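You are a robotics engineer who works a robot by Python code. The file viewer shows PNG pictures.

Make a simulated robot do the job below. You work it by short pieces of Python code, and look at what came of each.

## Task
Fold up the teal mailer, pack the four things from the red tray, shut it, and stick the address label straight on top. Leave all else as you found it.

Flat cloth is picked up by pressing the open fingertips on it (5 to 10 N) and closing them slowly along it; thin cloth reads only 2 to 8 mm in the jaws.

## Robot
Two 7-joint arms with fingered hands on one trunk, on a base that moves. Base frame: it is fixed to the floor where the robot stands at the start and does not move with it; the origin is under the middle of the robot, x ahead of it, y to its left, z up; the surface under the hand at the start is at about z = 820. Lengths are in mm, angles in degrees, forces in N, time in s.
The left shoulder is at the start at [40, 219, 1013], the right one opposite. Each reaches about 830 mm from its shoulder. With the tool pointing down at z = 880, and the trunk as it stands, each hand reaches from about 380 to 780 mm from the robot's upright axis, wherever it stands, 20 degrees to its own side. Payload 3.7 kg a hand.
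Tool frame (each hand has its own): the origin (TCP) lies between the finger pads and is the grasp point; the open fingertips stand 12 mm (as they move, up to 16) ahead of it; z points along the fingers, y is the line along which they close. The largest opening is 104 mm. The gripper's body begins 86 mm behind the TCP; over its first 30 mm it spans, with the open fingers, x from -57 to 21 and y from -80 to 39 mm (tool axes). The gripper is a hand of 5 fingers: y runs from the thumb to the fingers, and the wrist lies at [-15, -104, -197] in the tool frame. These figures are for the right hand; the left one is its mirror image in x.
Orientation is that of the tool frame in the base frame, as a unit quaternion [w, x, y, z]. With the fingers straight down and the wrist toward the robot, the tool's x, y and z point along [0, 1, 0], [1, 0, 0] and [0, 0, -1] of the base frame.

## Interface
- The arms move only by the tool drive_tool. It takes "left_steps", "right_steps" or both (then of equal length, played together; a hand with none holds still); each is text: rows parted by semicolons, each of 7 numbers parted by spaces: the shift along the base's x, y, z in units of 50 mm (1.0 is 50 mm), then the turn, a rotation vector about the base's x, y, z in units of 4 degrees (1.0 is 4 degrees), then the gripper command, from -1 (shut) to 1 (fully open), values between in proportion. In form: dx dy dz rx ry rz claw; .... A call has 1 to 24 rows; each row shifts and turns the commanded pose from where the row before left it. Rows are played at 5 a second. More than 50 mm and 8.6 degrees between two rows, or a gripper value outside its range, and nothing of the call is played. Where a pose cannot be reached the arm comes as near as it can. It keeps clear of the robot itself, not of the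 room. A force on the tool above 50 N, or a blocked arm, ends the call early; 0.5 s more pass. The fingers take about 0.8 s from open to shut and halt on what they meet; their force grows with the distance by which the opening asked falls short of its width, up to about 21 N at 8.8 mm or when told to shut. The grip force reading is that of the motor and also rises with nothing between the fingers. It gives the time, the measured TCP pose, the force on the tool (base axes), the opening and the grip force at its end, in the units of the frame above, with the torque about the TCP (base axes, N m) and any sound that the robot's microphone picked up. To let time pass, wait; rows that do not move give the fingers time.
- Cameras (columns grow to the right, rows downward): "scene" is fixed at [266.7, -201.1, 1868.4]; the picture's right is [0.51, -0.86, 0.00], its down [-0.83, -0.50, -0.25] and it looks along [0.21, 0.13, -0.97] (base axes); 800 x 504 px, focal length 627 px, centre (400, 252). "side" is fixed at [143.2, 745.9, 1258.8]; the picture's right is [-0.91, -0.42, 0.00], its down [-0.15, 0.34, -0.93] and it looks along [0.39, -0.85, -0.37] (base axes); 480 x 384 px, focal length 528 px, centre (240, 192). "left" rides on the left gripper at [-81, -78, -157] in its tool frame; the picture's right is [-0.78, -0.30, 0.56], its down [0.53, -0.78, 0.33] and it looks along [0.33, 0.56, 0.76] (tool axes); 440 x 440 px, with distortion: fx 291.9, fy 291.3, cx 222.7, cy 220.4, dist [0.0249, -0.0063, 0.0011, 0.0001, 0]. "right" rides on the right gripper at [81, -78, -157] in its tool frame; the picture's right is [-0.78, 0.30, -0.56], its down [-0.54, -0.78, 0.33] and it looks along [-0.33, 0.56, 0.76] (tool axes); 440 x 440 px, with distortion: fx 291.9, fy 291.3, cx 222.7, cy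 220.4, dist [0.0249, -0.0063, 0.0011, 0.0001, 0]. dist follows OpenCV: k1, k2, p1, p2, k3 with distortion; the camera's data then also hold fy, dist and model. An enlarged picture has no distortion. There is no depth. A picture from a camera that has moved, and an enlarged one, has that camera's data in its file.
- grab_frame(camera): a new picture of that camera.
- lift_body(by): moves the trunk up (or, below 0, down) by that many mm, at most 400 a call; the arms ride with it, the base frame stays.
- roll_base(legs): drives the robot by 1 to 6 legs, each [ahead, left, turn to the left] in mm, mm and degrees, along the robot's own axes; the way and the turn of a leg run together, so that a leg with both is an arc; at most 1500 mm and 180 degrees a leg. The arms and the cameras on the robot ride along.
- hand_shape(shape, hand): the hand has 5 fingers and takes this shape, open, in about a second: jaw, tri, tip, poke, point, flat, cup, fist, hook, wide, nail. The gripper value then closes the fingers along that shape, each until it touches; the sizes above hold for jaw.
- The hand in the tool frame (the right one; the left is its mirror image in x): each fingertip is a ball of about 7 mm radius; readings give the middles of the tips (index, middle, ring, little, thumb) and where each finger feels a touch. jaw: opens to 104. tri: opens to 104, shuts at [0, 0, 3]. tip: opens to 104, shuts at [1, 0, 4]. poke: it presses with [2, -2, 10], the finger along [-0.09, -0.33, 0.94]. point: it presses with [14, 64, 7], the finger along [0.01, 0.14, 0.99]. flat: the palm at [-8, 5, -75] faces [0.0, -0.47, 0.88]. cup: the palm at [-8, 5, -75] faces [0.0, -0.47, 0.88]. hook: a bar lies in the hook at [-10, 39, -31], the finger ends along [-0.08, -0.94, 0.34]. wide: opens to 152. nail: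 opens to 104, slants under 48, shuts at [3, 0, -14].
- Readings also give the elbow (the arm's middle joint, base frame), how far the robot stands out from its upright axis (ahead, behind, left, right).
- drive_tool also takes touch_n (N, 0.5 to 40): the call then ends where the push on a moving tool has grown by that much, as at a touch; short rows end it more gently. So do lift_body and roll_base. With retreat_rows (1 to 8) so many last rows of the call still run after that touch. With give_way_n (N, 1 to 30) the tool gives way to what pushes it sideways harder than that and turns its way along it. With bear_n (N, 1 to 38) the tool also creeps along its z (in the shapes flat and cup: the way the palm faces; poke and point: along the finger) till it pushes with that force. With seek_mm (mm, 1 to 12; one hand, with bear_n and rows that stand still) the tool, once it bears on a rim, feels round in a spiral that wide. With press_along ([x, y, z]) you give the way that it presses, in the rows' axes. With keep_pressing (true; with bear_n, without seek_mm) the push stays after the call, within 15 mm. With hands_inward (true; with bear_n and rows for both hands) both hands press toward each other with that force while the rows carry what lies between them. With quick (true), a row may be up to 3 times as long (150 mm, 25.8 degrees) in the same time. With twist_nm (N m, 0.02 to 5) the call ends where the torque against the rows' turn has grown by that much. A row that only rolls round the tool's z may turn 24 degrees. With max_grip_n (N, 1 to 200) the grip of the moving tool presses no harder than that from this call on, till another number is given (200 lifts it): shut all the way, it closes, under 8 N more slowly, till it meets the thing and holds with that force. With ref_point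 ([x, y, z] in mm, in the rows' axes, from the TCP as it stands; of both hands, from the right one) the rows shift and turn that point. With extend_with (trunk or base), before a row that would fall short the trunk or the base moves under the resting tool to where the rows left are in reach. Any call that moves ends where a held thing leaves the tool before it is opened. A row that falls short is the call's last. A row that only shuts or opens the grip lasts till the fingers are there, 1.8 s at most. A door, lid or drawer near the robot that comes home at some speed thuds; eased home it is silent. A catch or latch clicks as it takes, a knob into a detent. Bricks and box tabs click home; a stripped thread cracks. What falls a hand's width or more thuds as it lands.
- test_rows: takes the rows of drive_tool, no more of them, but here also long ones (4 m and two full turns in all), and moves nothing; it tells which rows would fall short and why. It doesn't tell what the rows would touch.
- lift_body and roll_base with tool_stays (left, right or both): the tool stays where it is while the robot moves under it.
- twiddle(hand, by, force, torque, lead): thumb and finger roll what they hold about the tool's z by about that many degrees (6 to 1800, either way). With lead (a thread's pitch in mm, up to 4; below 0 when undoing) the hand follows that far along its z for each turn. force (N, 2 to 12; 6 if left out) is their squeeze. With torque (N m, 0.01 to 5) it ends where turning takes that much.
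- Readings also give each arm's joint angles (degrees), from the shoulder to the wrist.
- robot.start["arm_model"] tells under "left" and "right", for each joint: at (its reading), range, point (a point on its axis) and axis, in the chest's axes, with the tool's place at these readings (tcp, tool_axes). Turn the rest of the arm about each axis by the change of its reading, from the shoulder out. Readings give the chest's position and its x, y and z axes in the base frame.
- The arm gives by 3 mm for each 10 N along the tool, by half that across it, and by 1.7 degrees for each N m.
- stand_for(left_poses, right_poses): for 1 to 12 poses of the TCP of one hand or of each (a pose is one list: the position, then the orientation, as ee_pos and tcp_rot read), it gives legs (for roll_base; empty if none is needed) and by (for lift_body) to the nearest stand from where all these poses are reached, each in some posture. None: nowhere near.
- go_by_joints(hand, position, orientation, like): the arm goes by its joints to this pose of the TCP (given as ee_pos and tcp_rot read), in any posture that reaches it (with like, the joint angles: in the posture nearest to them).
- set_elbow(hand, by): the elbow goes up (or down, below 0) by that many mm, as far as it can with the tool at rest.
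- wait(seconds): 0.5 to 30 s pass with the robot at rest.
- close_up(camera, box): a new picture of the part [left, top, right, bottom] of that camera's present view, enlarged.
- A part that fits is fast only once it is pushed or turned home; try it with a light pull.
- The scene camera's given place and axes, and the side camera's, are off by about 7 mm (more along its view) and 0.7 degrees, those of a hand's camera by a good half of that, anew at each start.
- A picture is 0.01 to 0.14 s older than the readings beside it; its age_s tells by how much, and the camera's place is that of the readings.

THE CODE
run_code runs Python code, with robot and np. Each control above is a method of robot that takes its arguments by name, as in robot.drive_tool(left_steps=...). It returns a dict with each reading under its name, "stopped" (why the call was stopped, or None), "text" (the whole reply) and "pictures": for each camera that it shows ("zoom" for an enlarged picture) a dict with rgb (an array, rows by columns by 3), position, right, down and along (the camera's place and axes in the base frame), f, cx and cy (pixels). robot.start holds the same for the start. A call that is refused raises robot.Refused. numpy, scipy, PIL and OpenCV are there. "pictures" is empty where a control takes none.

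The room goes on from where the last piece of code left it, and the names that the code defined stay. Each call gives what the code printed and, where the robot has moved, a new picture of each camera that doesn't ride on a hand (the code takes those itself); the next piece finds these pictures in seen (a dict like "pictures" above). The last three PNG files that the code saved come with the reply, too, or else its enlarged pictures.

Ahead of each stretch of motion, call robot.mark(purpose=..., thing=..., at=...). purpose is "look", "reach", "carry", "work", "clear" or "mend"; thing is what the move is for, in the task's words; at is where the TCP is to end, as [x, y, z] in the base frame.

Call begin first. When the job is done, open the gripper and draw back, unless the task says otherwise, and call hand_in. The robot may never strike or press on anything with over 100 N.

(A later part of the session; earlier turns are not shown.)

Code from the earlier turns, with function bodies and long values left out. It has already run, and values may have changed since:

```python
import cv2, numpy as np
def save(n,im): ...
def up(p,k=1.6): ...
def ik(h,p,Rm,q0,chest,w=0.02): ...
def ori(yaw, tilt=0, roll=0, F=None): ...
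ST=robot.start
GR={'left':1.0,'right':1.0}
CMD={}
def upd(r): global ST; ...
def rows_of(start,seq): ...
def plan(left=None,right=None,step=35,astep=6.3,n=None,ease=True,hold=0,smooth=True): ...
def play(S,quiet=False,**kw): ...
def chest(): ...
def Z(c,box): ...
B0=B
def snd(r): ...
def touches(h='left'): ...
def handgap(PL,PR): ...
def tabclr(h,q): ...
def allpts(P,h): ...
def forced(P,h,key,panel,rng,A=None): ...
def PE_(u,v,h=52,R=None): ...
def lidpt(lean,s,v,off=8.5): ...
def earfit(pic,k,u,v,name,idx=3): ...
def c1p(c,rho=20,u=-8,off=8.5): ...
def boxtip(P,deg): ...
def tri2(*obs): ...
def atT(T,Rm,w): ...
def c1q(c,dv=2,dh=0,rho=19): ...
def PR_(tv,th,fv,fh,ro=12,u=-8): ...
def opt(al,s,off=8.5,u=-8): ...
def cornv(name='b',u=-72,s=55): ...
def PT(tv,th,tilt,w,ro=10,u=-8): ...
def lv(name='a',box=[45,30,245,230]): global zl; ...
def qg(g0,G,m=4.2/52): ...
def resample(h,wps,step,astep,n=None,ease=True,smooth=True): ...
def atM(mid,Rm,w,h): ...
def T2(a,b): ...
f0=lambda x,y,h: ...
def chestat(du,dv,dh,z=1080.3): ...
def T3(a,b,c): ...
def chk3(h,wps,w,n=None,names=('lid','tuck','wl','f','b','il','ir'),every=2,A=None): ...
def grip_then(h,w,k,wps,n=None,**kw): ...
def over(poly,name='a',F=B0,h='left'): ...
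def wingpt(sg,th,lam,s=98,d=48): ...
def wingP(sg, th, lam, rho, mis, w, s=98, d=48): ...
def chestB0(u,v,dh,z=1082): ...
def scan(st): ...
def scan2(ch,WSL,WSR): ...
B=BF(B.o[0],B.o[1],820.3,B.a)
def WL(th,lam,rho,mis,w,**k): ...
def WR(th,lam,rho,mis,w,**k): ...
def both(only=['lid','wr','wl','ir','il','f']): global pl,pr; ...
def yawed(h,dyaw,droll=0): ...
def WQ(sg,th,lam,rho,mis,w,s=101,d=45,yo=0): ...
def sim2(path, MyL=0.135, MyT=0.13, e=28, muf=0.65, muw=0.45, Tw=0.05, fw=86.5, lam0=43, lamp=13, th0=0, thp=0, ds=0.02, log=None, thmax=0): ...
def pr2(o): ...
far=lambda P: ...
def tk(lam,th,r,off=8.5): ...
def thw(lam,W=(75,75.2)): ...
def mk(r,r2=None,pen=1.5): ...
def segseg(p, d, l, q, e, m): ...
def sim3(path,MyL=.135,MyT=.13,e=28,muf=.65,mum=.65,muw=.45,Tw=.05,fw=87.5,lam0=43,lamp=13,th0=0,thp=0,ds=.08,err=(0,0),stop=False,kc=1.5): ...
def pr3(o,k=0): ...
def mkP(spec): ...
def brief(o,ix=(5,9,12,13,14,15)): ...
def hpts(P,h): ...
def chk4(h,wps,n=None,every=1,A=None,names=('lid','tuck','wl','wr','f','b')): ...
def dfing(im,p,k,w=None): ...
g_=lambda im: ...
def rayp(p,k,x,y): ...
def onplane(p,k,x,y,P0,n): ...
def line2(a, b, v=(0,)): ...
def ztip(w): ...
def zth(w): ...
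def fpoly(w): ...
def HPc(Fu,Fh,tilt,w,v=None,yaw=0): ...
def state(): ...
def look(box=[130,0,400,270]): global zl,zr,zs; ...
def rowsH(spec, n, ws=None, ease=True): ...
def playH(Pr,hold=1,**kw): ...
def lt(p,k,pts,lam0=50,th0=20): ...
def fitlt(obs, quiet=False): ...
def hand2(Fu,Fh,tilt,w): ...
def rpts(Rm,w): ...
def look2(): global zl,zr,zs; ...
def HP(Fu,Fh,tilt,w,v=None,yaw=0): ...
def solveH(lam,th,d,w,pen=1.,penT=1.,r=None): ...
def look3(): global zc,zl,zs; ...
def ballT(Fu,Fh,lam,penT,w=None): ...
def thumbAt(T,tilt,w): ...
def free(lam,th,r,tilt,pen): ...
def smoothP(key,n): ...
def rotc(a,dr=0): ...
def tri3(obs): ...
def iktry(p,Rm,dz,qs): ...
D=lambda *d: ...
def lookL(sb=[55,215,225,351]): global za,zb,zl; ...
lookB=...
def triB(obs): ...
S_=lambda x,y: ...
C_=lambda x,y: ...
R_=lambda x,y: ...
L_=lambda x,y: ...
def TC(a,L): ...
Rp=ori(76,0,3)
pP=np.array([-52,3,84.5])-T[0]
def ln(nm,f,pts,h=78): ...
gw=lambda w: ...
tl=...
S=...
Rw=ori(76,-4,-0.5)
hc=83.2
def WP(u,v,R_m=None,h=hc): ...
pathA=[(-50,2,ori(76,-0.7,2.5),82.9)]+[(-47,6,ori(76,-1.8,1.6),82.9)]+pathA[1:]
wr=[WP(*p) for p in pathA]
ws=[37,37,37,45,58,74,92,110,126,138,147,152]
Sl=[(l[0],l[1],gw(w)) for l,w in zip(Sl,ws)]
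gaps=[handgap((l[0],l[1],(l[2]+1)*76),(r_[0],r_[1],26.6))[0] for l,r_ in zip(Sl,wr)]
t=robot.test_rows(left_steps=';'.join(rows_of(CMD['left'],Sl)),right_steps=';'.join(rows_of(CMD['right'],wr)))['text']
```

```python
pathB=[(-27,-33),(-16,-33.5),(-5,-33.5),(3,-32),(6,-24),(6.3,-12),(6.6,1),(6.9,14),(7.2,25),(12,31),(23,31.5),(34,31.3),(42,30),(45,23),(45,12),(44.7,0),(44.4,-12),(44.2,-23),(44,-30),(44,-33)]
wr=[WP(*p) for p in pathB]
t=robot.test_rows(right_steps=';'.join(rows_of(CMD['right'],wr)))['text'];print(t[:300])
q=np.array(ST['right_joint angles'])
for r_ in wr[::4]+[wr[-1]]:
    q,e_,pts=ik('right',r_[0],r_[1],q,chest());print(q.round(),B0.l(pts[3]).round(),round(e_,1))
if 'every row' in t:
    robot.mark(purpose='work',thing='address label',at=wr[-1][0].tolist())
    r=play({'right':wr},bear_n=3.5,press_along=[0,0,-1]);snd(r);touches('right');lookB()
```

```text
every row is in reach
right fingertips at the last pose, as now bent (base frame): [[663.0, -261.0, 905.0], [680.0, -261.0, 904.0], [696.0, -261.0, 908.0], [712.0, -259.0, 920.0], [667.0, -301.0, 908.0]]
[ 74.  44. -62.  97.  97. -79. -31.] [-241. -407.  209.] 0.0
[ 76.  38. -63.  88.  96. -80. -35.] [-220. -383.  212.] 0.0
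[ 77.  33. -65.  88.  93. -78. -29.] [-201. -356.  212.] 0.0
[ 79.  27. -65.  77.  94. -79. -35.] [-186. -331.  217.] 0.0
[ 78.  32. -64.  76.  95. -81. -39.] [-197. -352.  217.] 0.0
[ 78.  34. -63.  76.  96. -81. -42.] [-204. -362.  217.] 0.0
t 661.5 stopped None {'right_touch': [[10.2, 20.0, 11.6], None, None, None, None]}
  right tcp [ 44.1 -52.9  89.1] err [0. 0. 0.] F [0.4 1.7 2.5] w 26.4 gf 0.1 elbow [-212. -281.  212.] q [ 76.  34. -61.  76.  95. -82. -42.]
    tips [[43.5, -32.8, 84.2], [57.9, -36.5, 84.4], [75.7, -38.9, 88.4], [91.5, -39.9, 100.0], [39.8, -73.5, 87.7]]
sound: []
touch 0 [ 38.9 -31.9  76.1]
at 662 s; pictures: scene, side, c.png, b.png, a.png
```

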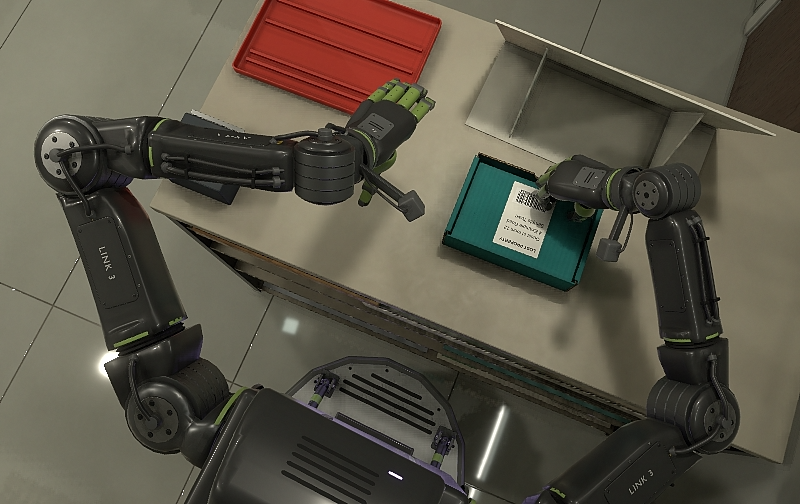

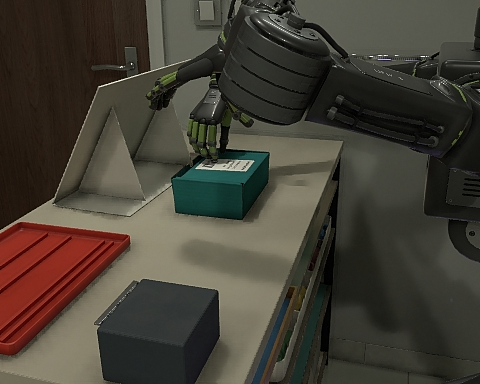

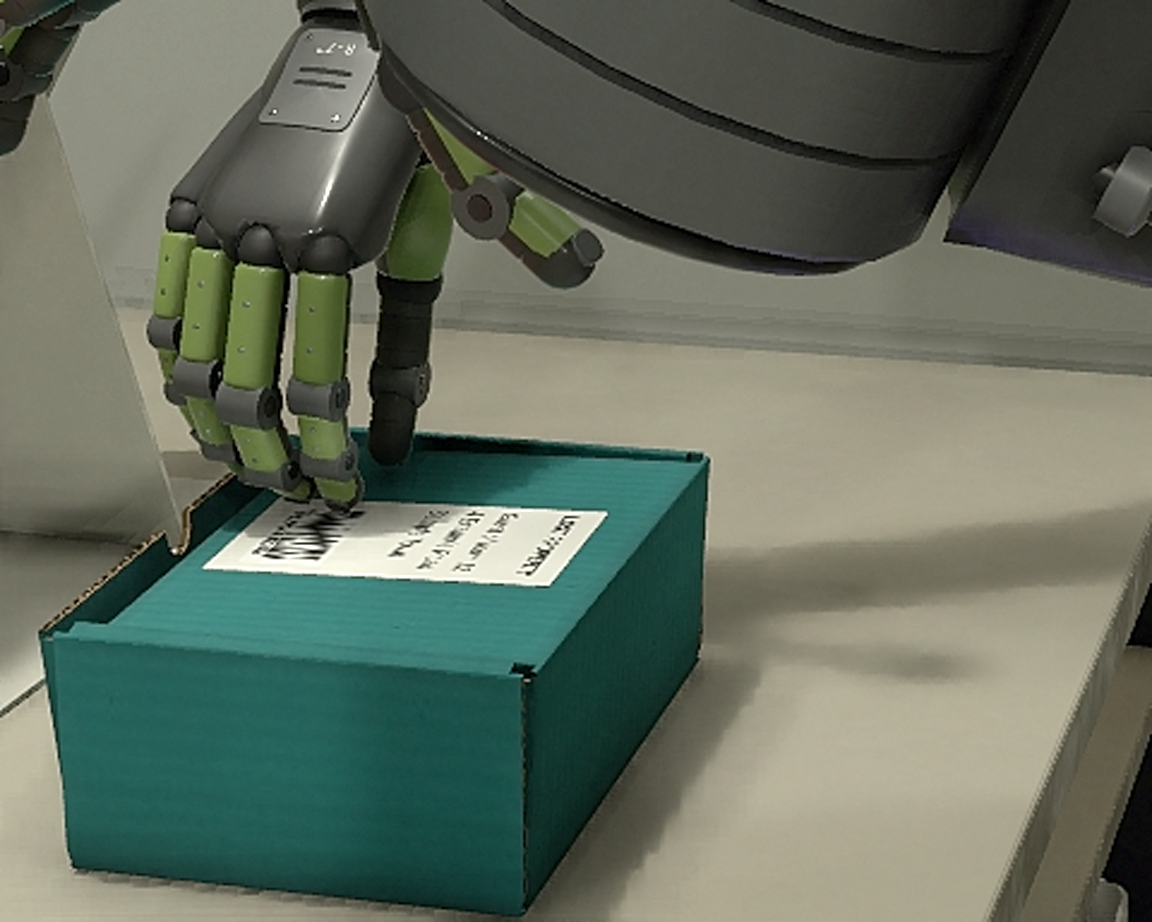

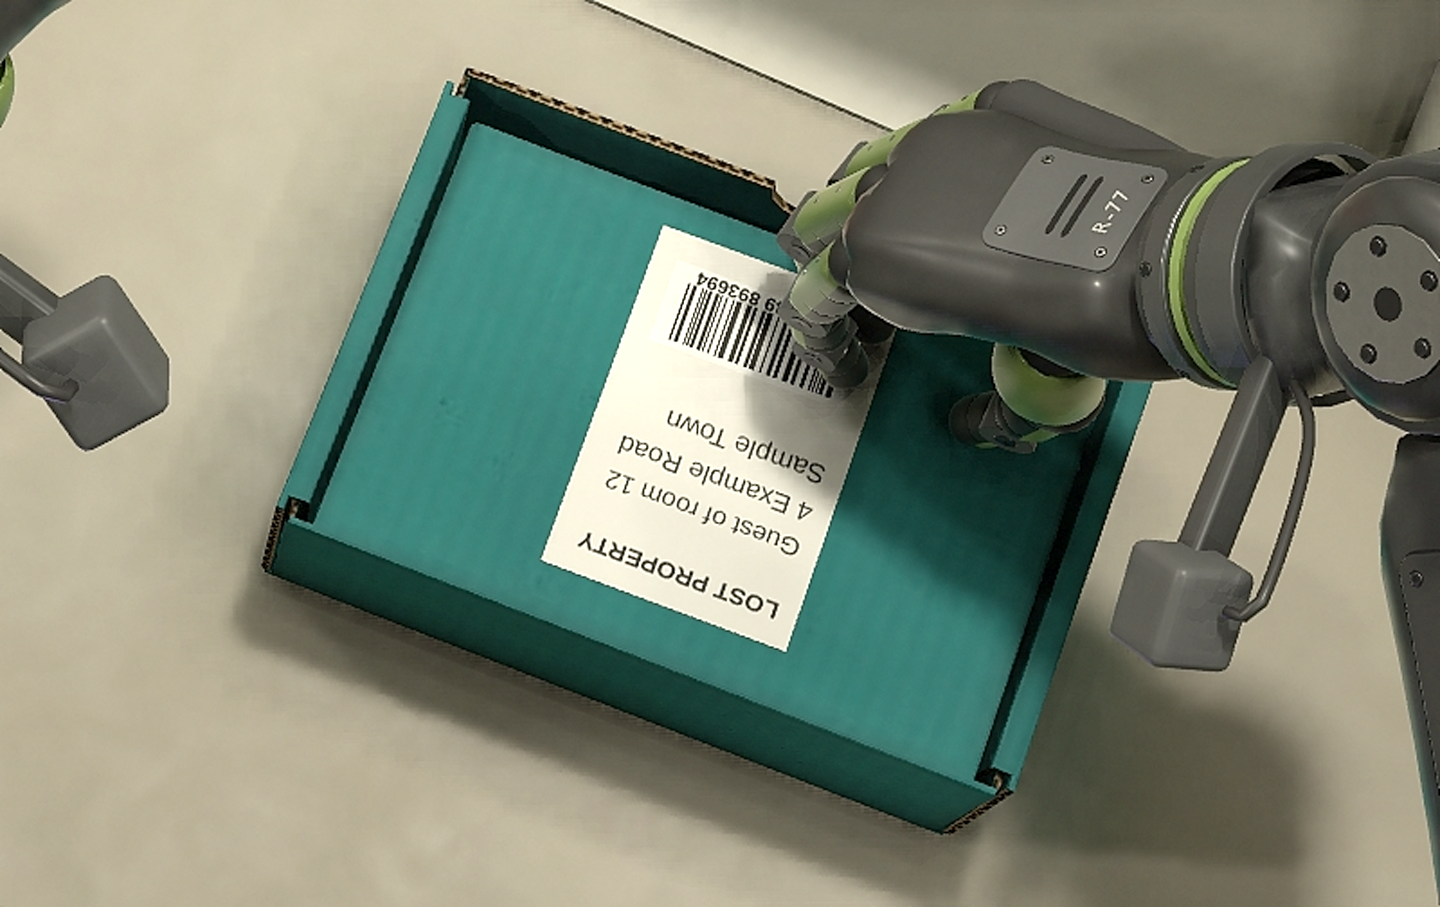

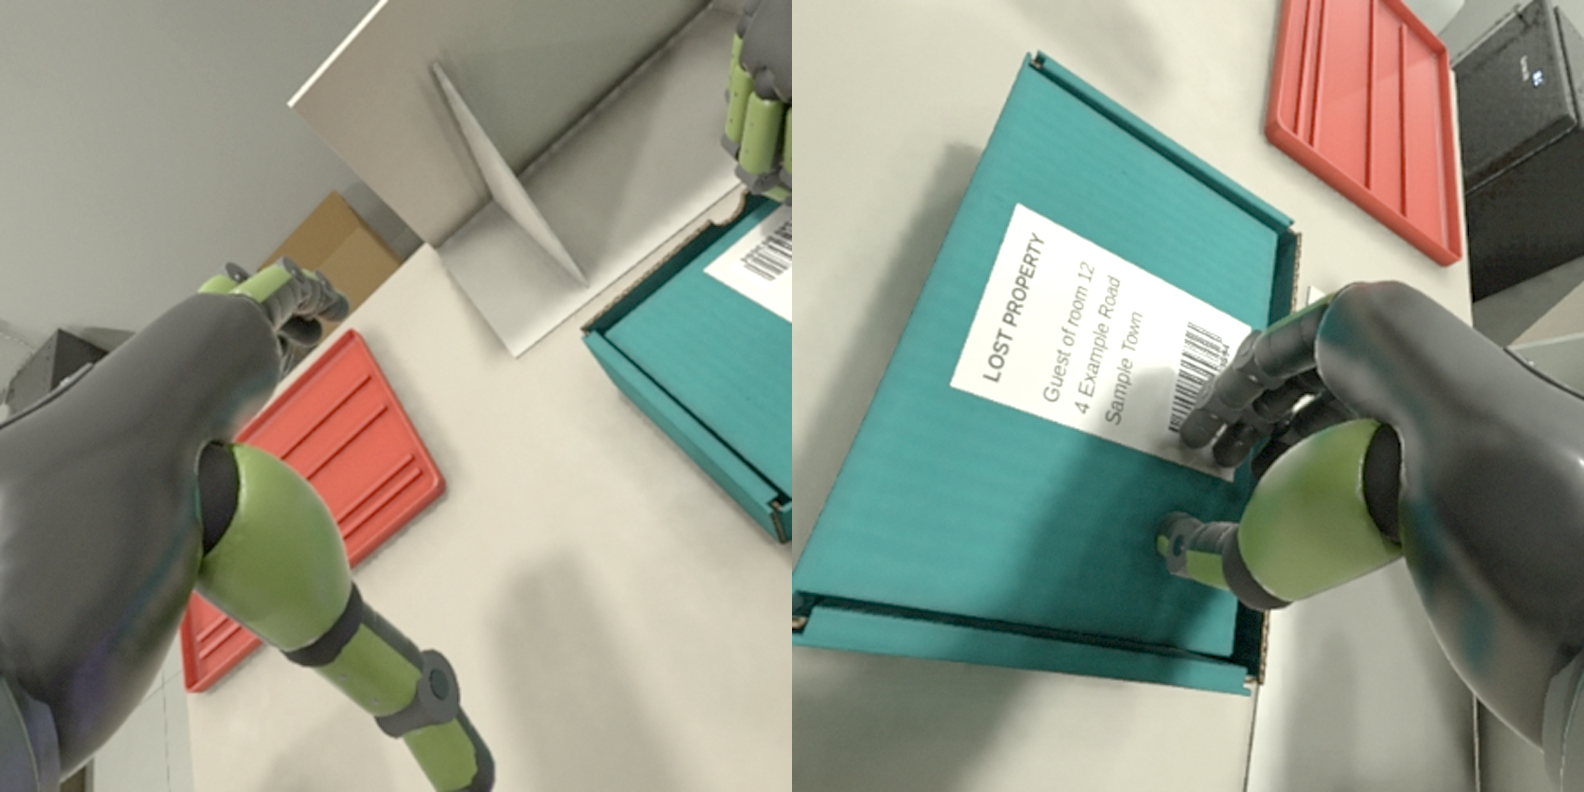

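```python
Rw2=ori(76,-4,4.5)
pc=B.l(CMD['right'][0])+((tl@CMD['right'][1].T)@B.R)[0];print(pc)
h0=pc[2]
pathC=[(45,-31,ori(76,-4,2),h0),(46.5,-26,Rw2,h0+0.3),(47,-17,Rw2,h0+.3),(47.3,-6,Rw2,h0+.3),(47.6,5,Rw2,h0+.3),(47.8,16,Rw2,h0+.3),(48,26,Rw2,h0+.3),(48,32,Rw2,h0+.3),(48,34,Rw2,h0+.3)]
wr=[WP(*p) for p in pathC]
print((B.l(wr[-1][0])+(tl@Rw2.T)@B.R).round(1).tolist())
t=robot.test_rows(right_steps=';'.join(rows_of(CMD['right'],wr)))['text'];print(t[:300])
if 'every row' in t:
    robot.mark(purpose='work',thing='address label',at=wr[-1][0].tolist())
    r=play({'right':wr},bear_n=4,press_along=[0,0,-1]);snd(r);touches('right');lookB()
```

```text
[ 43.4 -32.3  83.5]
[[48.0, 34.0, 83.8], [64.2, 30.7, 82.2], [80.5, 27.3, 85.8], [97.2, 26.0, 95.9], [44.0, -7.5, 87.7]]
every row is in reach
right fingertips at the last pose, as now bent (base frame): [[657.0, -193.0, 903.0], [673.0, -194.0, 902.0], [690.0, -194.0, 904.0], [707.0, -193.0, 915.0], [660.0, -234.0, 906.0]]
t 663.7 stopped None {'right_touch': [[5.8, 22.8, 11.6], [-14.8, 15.6, 10.5], None, None, None]}
  right tcp [50.3 13.4 88.8] err [0. 0. 0.] F [-0.5 -1.4  4.1] w 25.0 gf 0.0 elbow [-184. -232.  212.] q [ 78.  23. -62.  69.  94. -83. -36.]
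    tips [[49.5, 35.3, 83.7], [65.2, 29.1, 82.1], [81.8, 27.2, 85.6], [98.6, 25.8, 95.7], [45.6, -7.2, 87.5]]
sound: []
touch 0 [49.1 36.3 76.1]
touch 1 [67.3 24.3 76.1]
at 664 s; pictures: scene, side, c.png, b.png, a.png
```

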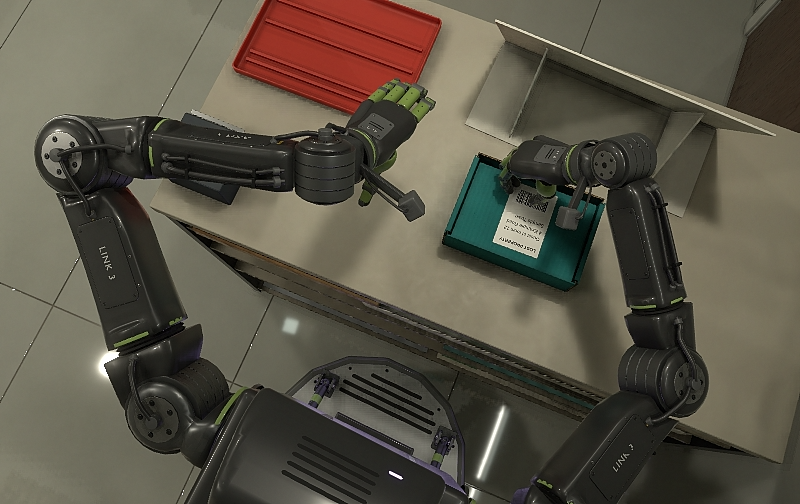

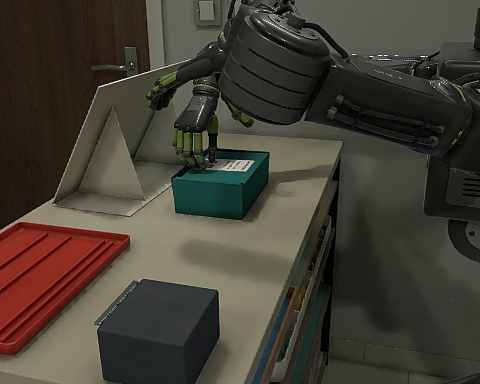

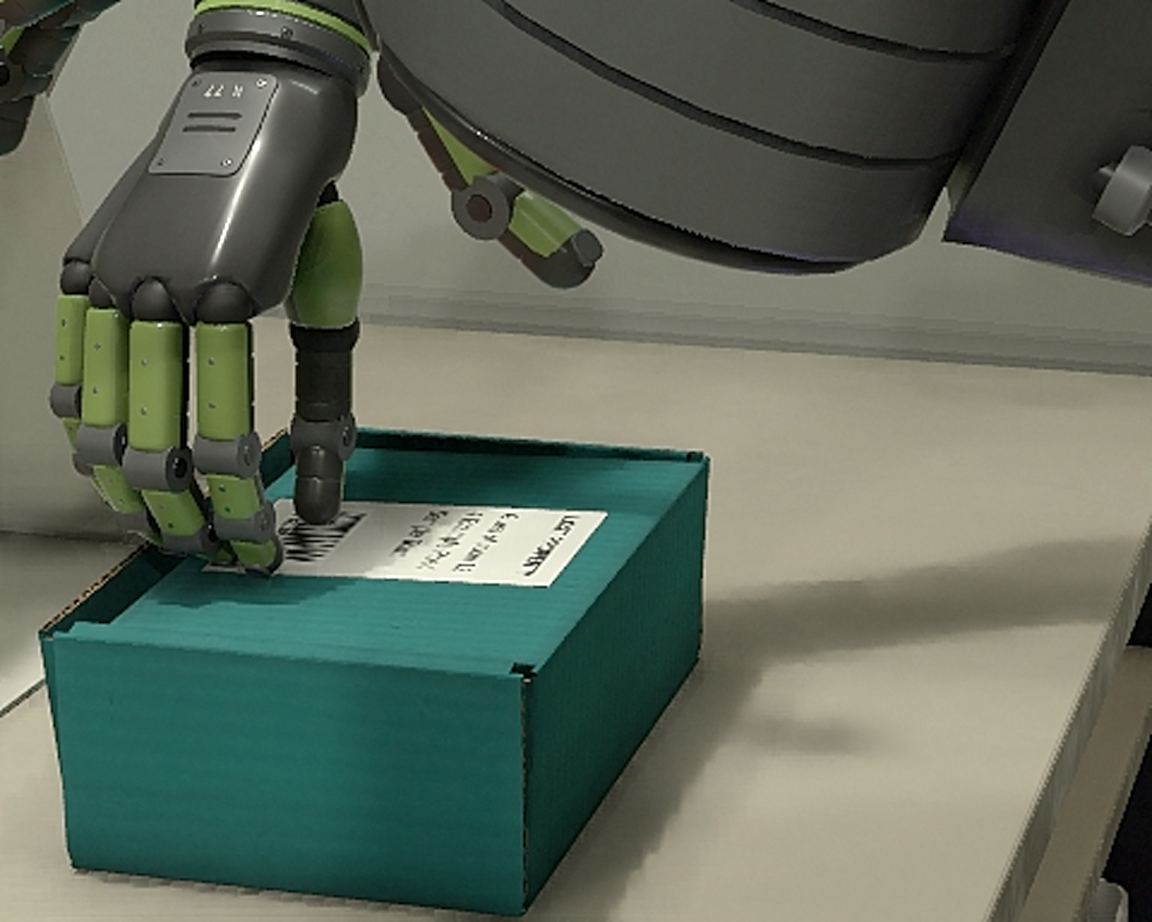

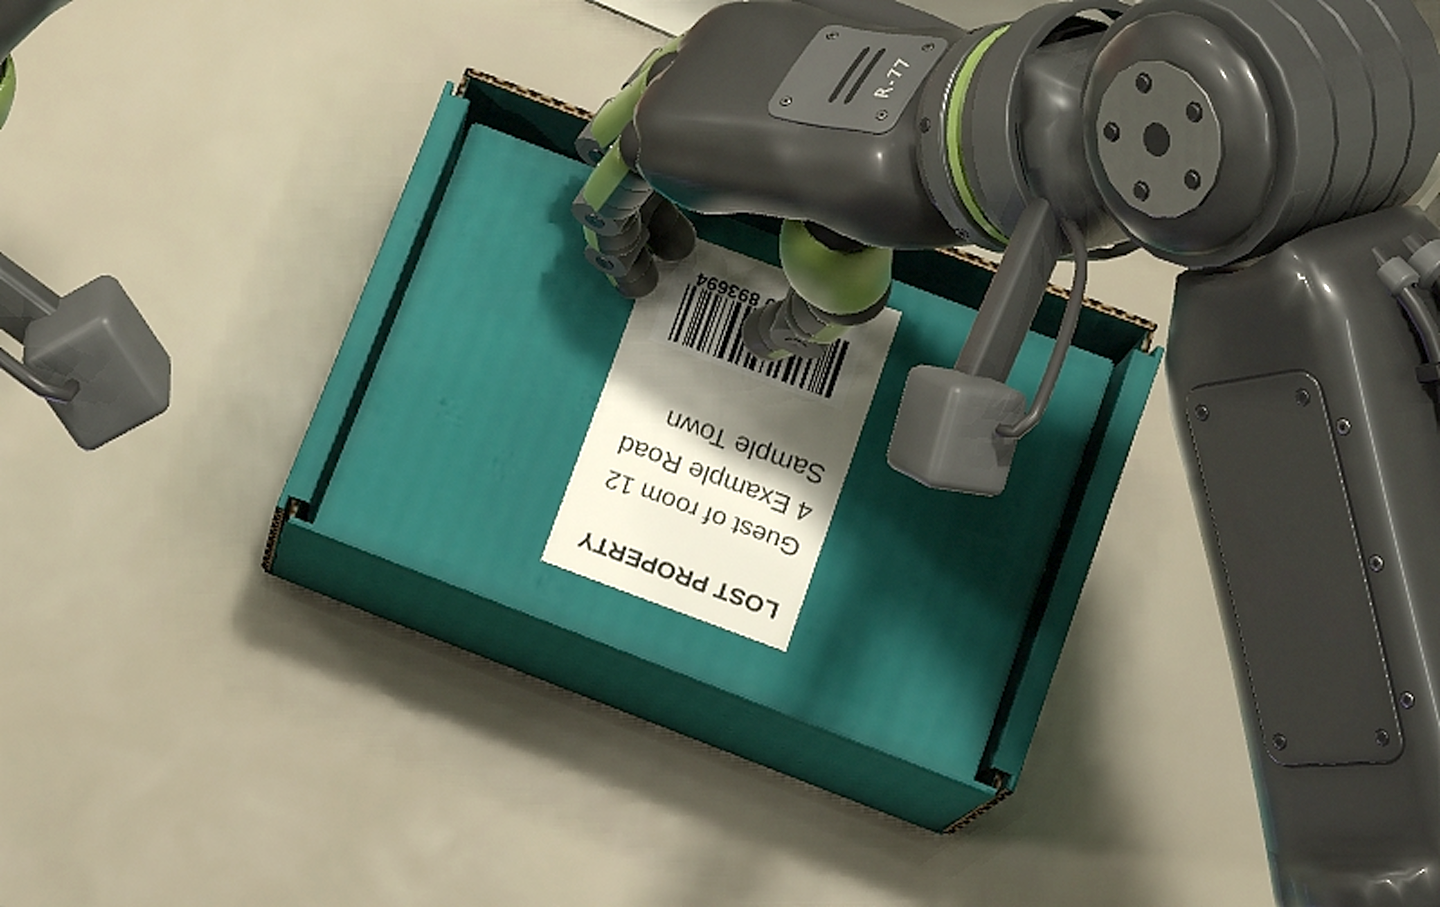

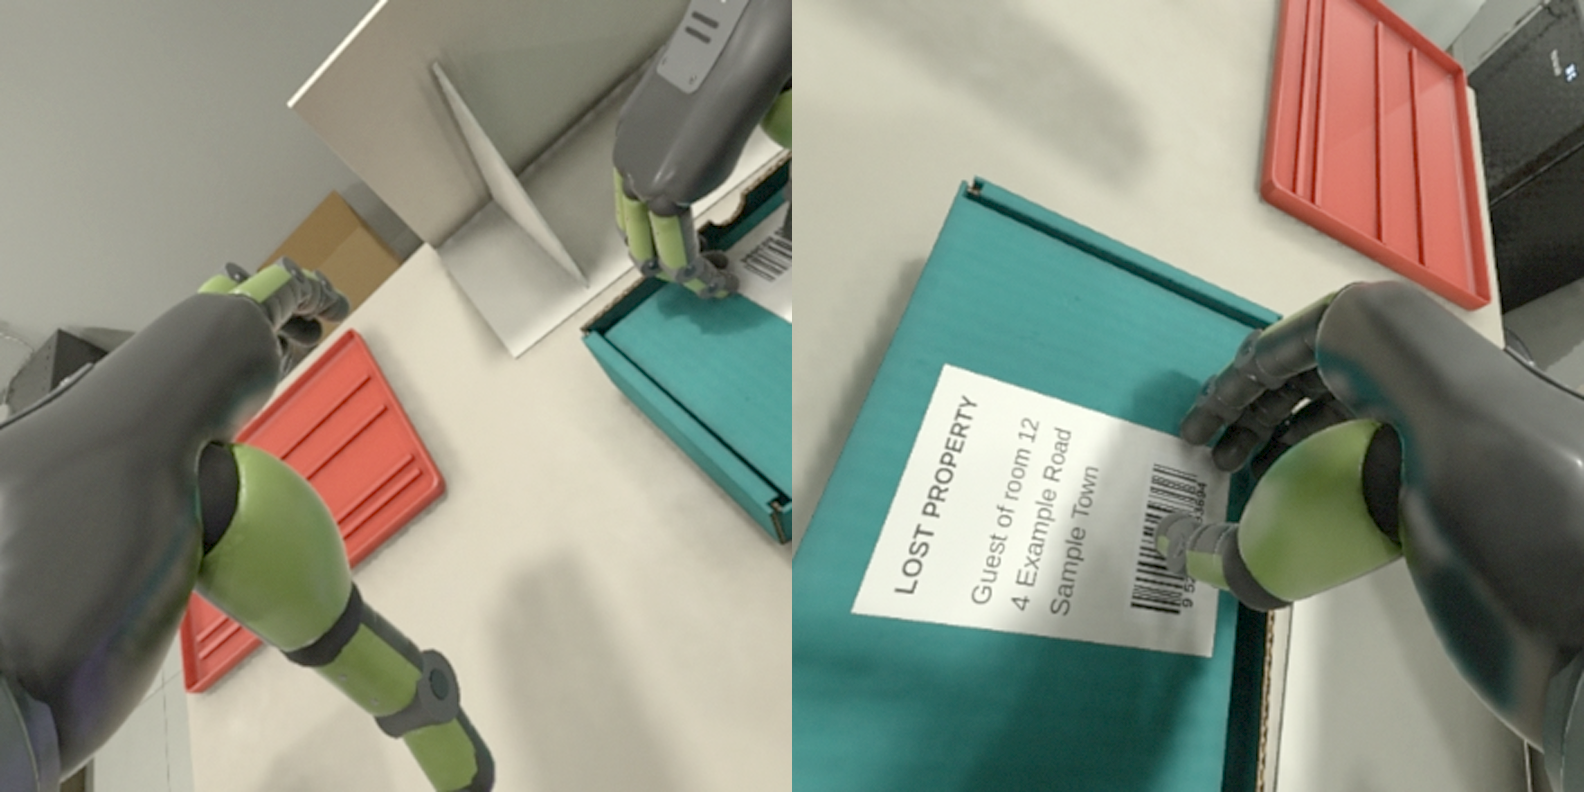

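```python
pr=B.l(CMD['right'][0]);print(pr)
wps=[(B.w([42,5,135]),ori(74,0,3),34),(B.w([0,-60,200]),ori(62,10,2),70),(B.w([-55,-135,235]),ori(48,18,0),104)]
q=np.array(ST['right_joint angles'])
old=CMD['right']
pre=[(B.w(pr+[0,0,3]),CMD['right'][1],GR['right']),(B.w(pr+[0,0,8]),CMD['right'][1],GR['right']),(B.w(pr+[-0.5,0,17]),CMD['right'][1],GR['right'])]
CMD['right']=(pre[-1][0],pre[-1][1])
Sr=plan(right=wps,n=11)['right'];CMD['right']=old
Sr=pre+Sr
for r_ in Sr:
    q,e_,pts=ik('right',r_[0],r_[1],q,chest());print(B.l(r_[0]).round(),round((r_[2]+1)*52),q.round(),B0.l(pts[3]).round(),round(e_,1))
t=robot.test_rows(right_steps=';'.join(rows_of(CMD['right'],Sr)))['text'];print(t[:300])
```

```text
[50.3 13.4 88.8]
[50. 13. 92.] 26 [ 79.  23. -62.  68.  95. -84. -37.] [-176. -309.  216.] 0.0
[50. 13. 97.] 26 [ 79.  23. -62.  68.  95. -84. -36.] [-175. -308.  219.] 0.0
[ 50.  13. 106.] 26 [ 80.  23. -62.  68.  95. -85. -36.] [-174. -308.  223.] 0.0
[ 46.  10. 122.] 30 [ 80.  25. -60.  71.  96. -84. -34.] [-179. -320.  225.] 0.0
[ 41.   4. 138.] 35 [ 80.  28. -58.  75.  97. -83. -32.] [-185. -333.  226.] 0.0
[ 34.  -6. 153.] 42 [ 80.  31. -57.  79.  97. -82. -29.] [-194. -350.  227.] 0.0
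[ 25. -21. 169.] 51 [ 79.  35. -55.  84.  98. -81. -25.] [-206. -369.  228.] 0.0
[ 14. -39. 185.] 60 [ 79.  40. -52.  89.  99. -80. -22.] [-222. -390.  228.] 0.0
[  2. -57. 198.] 69 [ 78.  45. -50.  93. 100. -78. -20.] [-241. -411.  227.] 0.0
[-10. -75. 209.] 77 [ 76.  50. -48.  98. 101. -76. -17.] [-261. -430.  228.] 0.0
[-23. -92. 219.] 85 [ 75.  54. -46. 102. 101. -74. -14.] [-283. -447.  229.] 0.0
[ -34. -107.  226.] 92 [ 74.  59. -44. 106. 102. -72. -12.] [-304. -462.  231.] 0.0
[ -45. -122.  231.] 98 [ 72.  63. -42. 108. 103. -70. -11.] [-326. -473.  233.] 0.0
[ -55. -135.  235.] 104 [ 71.  68. -41. 111. 104. -68. -10.] [-348. -484.  236.] 0.0
every row is in reach
right fingertips at the last pose, as now bent (base frame): [[589.0, -356.0, 1055.0], [603.0, -367.0, 1055.0], [617.0, -375.0, 1059.0], [629.0, -385.0, 1071.0], [573.0, -394.0, 1043.0]]
at 664 s; pictures: scene, side
```

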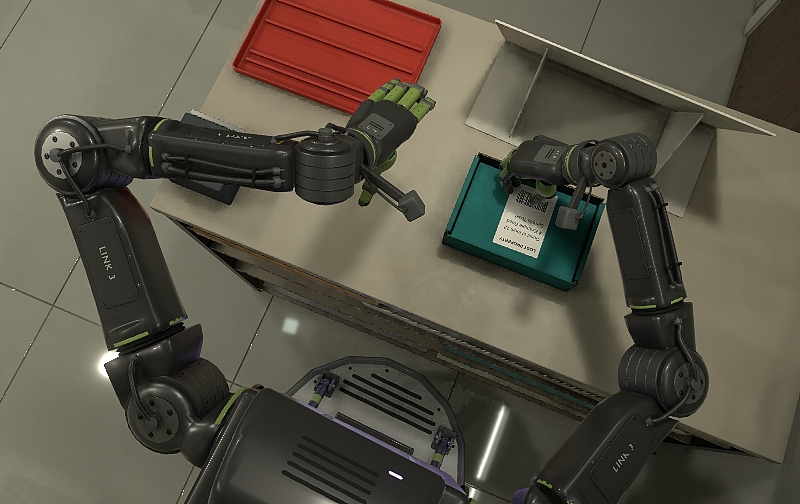

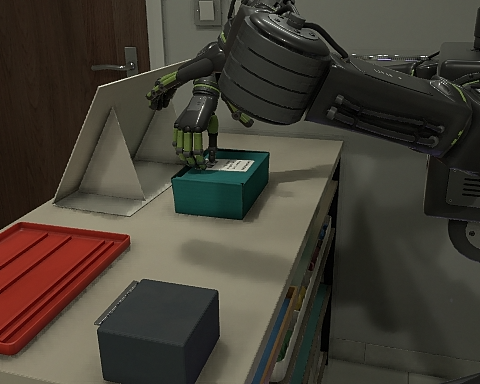

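```python
wps=[(B.w([44,8,137]),ori(74,0,3),34),(B.w([12,-40,202]),ori(63,9,2),70),(B.w([-35,-92,242]),ori(50,17,0),104)]
CMD['right']=(pre[-1][0],pre[-1][1])
Sr=plan(right=wps,n=10)['right'];CMD['right']=old
Sr=pre+Sr
q=np.array(ST['right_joint angles']);ev=[]
for r_ in Sr:
    q,e_,pts=ik('right',r_[0],r_[1],q,chest());ev.append(B0.l(pts[3])[1])
print(np.round(ev))
t=robot.test_rows(right_steps=';'.join(rows_of(CMD['right'],Sr)))['text'];print(t[:100])
if 'every row' in t and min(ev)>-462:
    robot.mark(purpose='clear',thing='teal mailer with its address label',at=Sr[-1][0].tolist())
    r=play({'right':Sr});snd(r);lookB()
```

```text
[-309. -308. -308. -318. -329. -344. -363. -383. -402. -420. -435. -448. -459.]
every row is in reach
right fingertips at the last pose, as now bent (base frame): [[601.0, -310.0, 
t 666.8 stopped None {}
  right tcp [-35.3 -92.6 239.1] err [-0.3 -0.6 -2.9] F [-0.2  0.7 -0.6] w 100.5 gf 0.1 elbow [-316. -375.  233.] q [ 75.  59. -44. 109.  99. -70.  -6.]
    tips [[-3.9, -45.5, 253.3], [11.1, -56.0, 252.1], [22.5, -66.5, 256.6], [27.3, -84.1, 271.0], [-71.8, -136.4, 219.5]]
sound: []
at 667 s; pictures: scene, side, c.png, b.png, a.png
```

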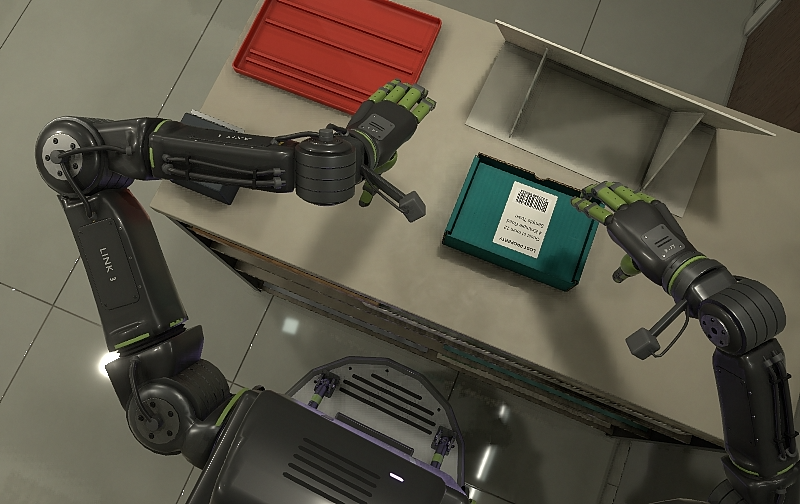

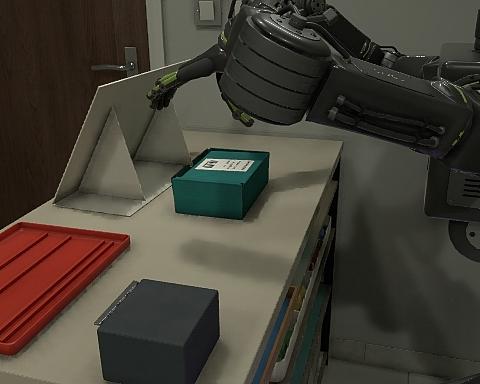

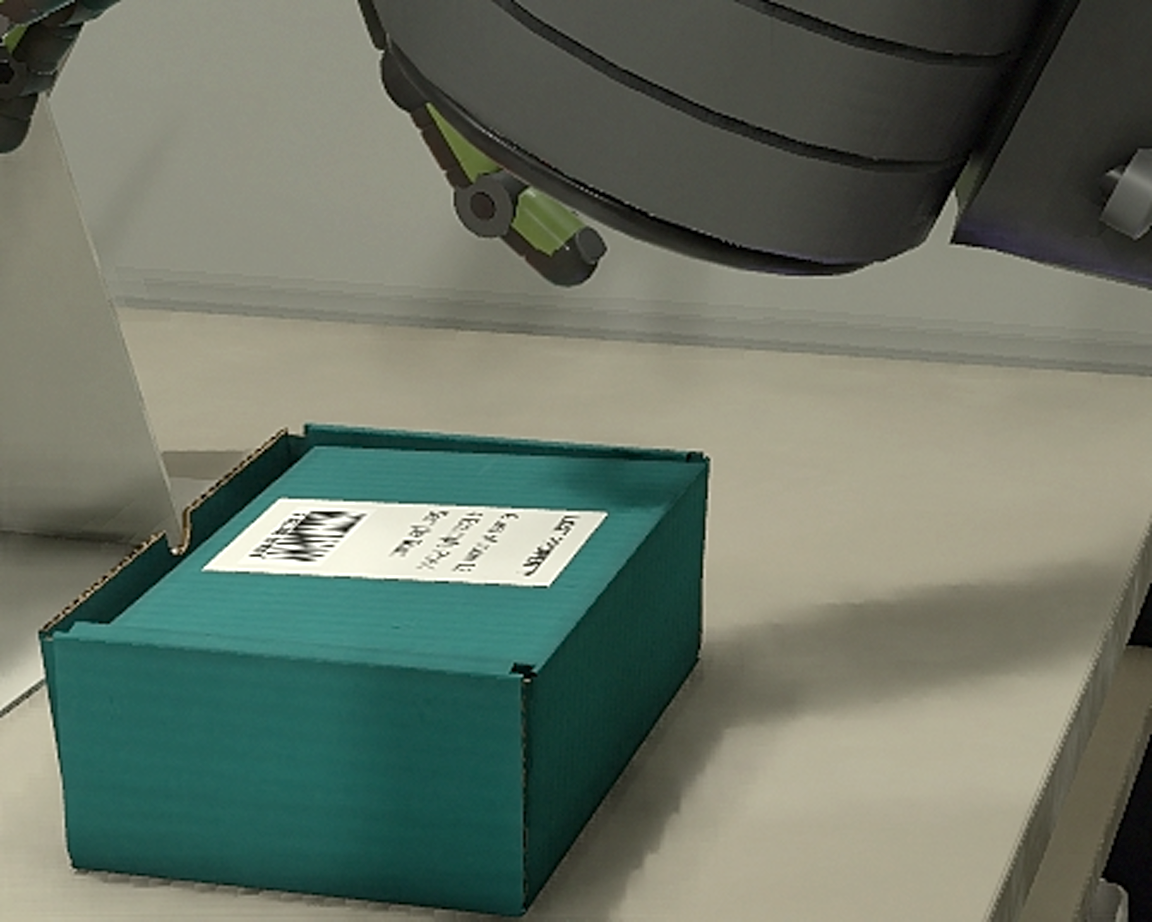

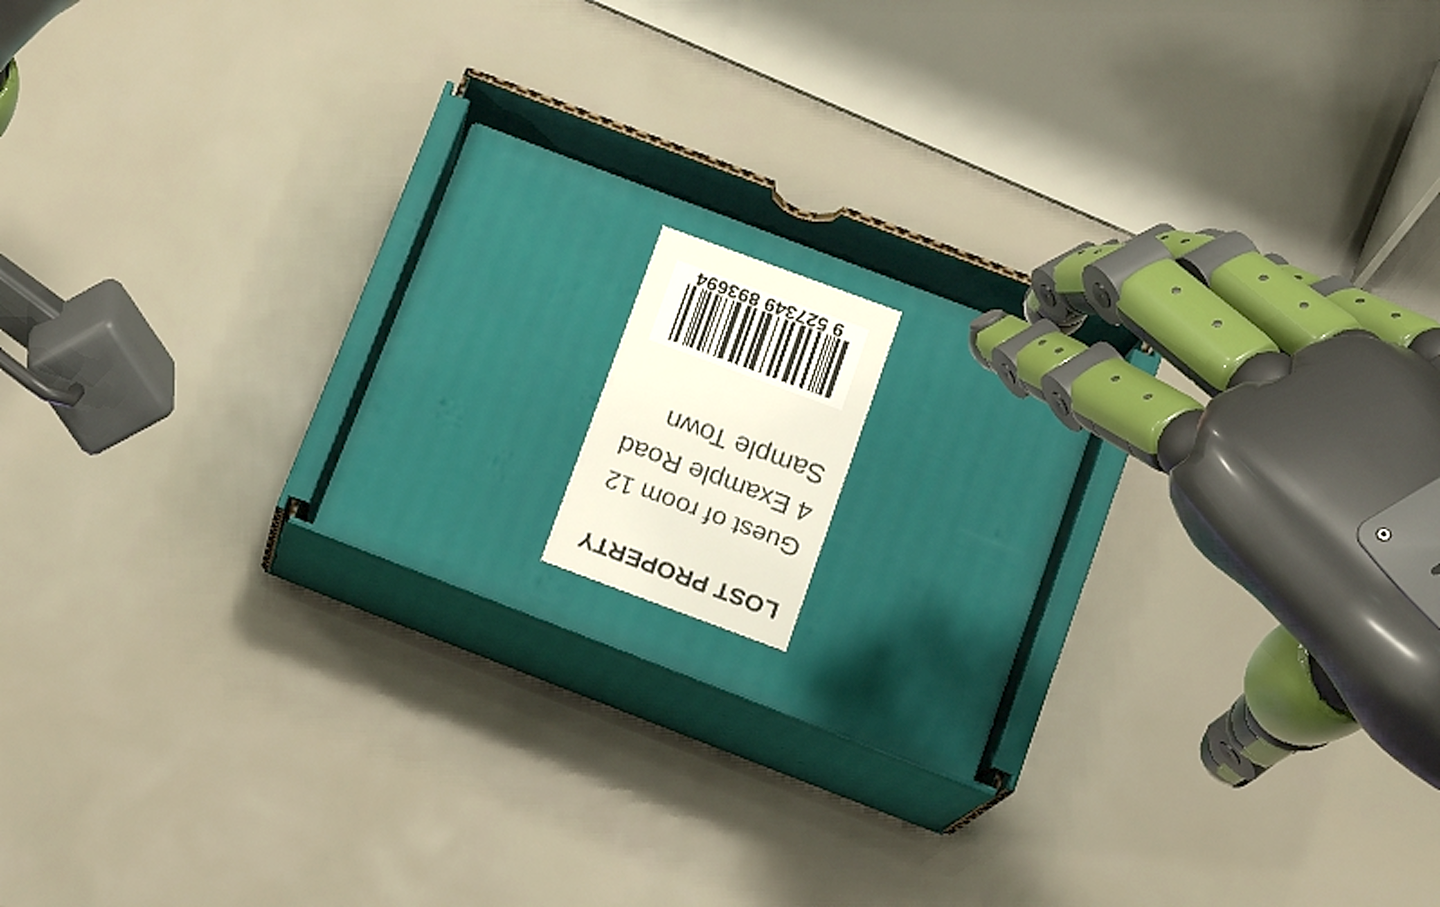

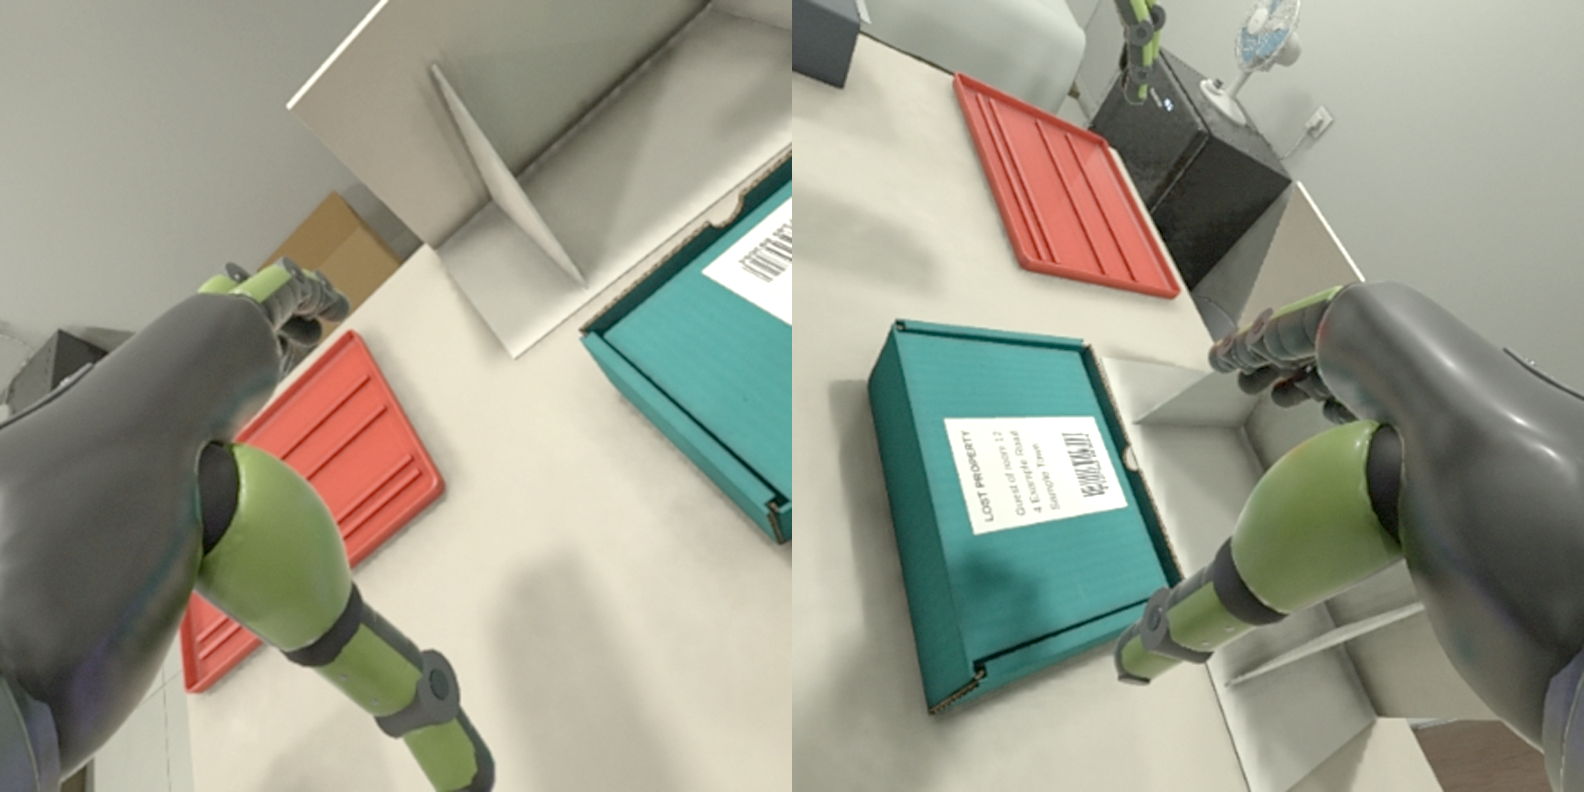

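```python
r=upd(robot.wait(seconds=2));snd(r);lookB()
ln('hinge',C_,[(312,524),(992,788)])
ln('label near',C_,[(541,560),(787,651)])
ln('lid left',C_,[(312,524),(474,123)],76)
ln('label left',C_,[(541,560),(662,225)],76)
ln('label far',C_,[(662,225),(902,311)],74)
ln('lid front',C_,[(474,123),(985,313)],73)
from PIL import Image
s0=robot.start['pictures'];sc=robot.grab_frame(camera='scene')['pictures']['scene']['rgb'];sd=robot.grab_frame(camera='side')['pictures']['side']['rgb']
Image.fromarray(np.hstack([s0['scene']['rgb'],sc]).astype('uint8')).save('e.png')
Image.fromarray(np.hstack([s0['side']['rgb'],sd]).astype('uint8')).resize((1600,640)).save('f.png')
z=Z('scene',[430,140,620,305]);save('g',np.clip(255*(up(z,1.8)/255.)**.8*1.2,0,255))
```

```text
sound: []
hinge [[-57.5, 103.6, 78.0], [-62.8, -108.6, 78.0]] -1.42
label near [[-44.0, 36.4, 78.0], [-44.7, -40.2, 78.0]] -0.53
lid left [[-56.9, 103.6, 76.0], [80.6, 99.5, 76.0]] -1.71
label left [[-43.4, 36.3, 76.0], [69.5, 35.3, 76.0]] -0.51
label far [[70.3, 35.2, 74.0], [69.8, -41.5, 74.0]] -0.4
lid front [[81.9, 99.5, 73.0], [78.5, -65.4, 73.0]] -1.18
at 669 s; pictures: scene, side, e.png, f.png, g.png
```

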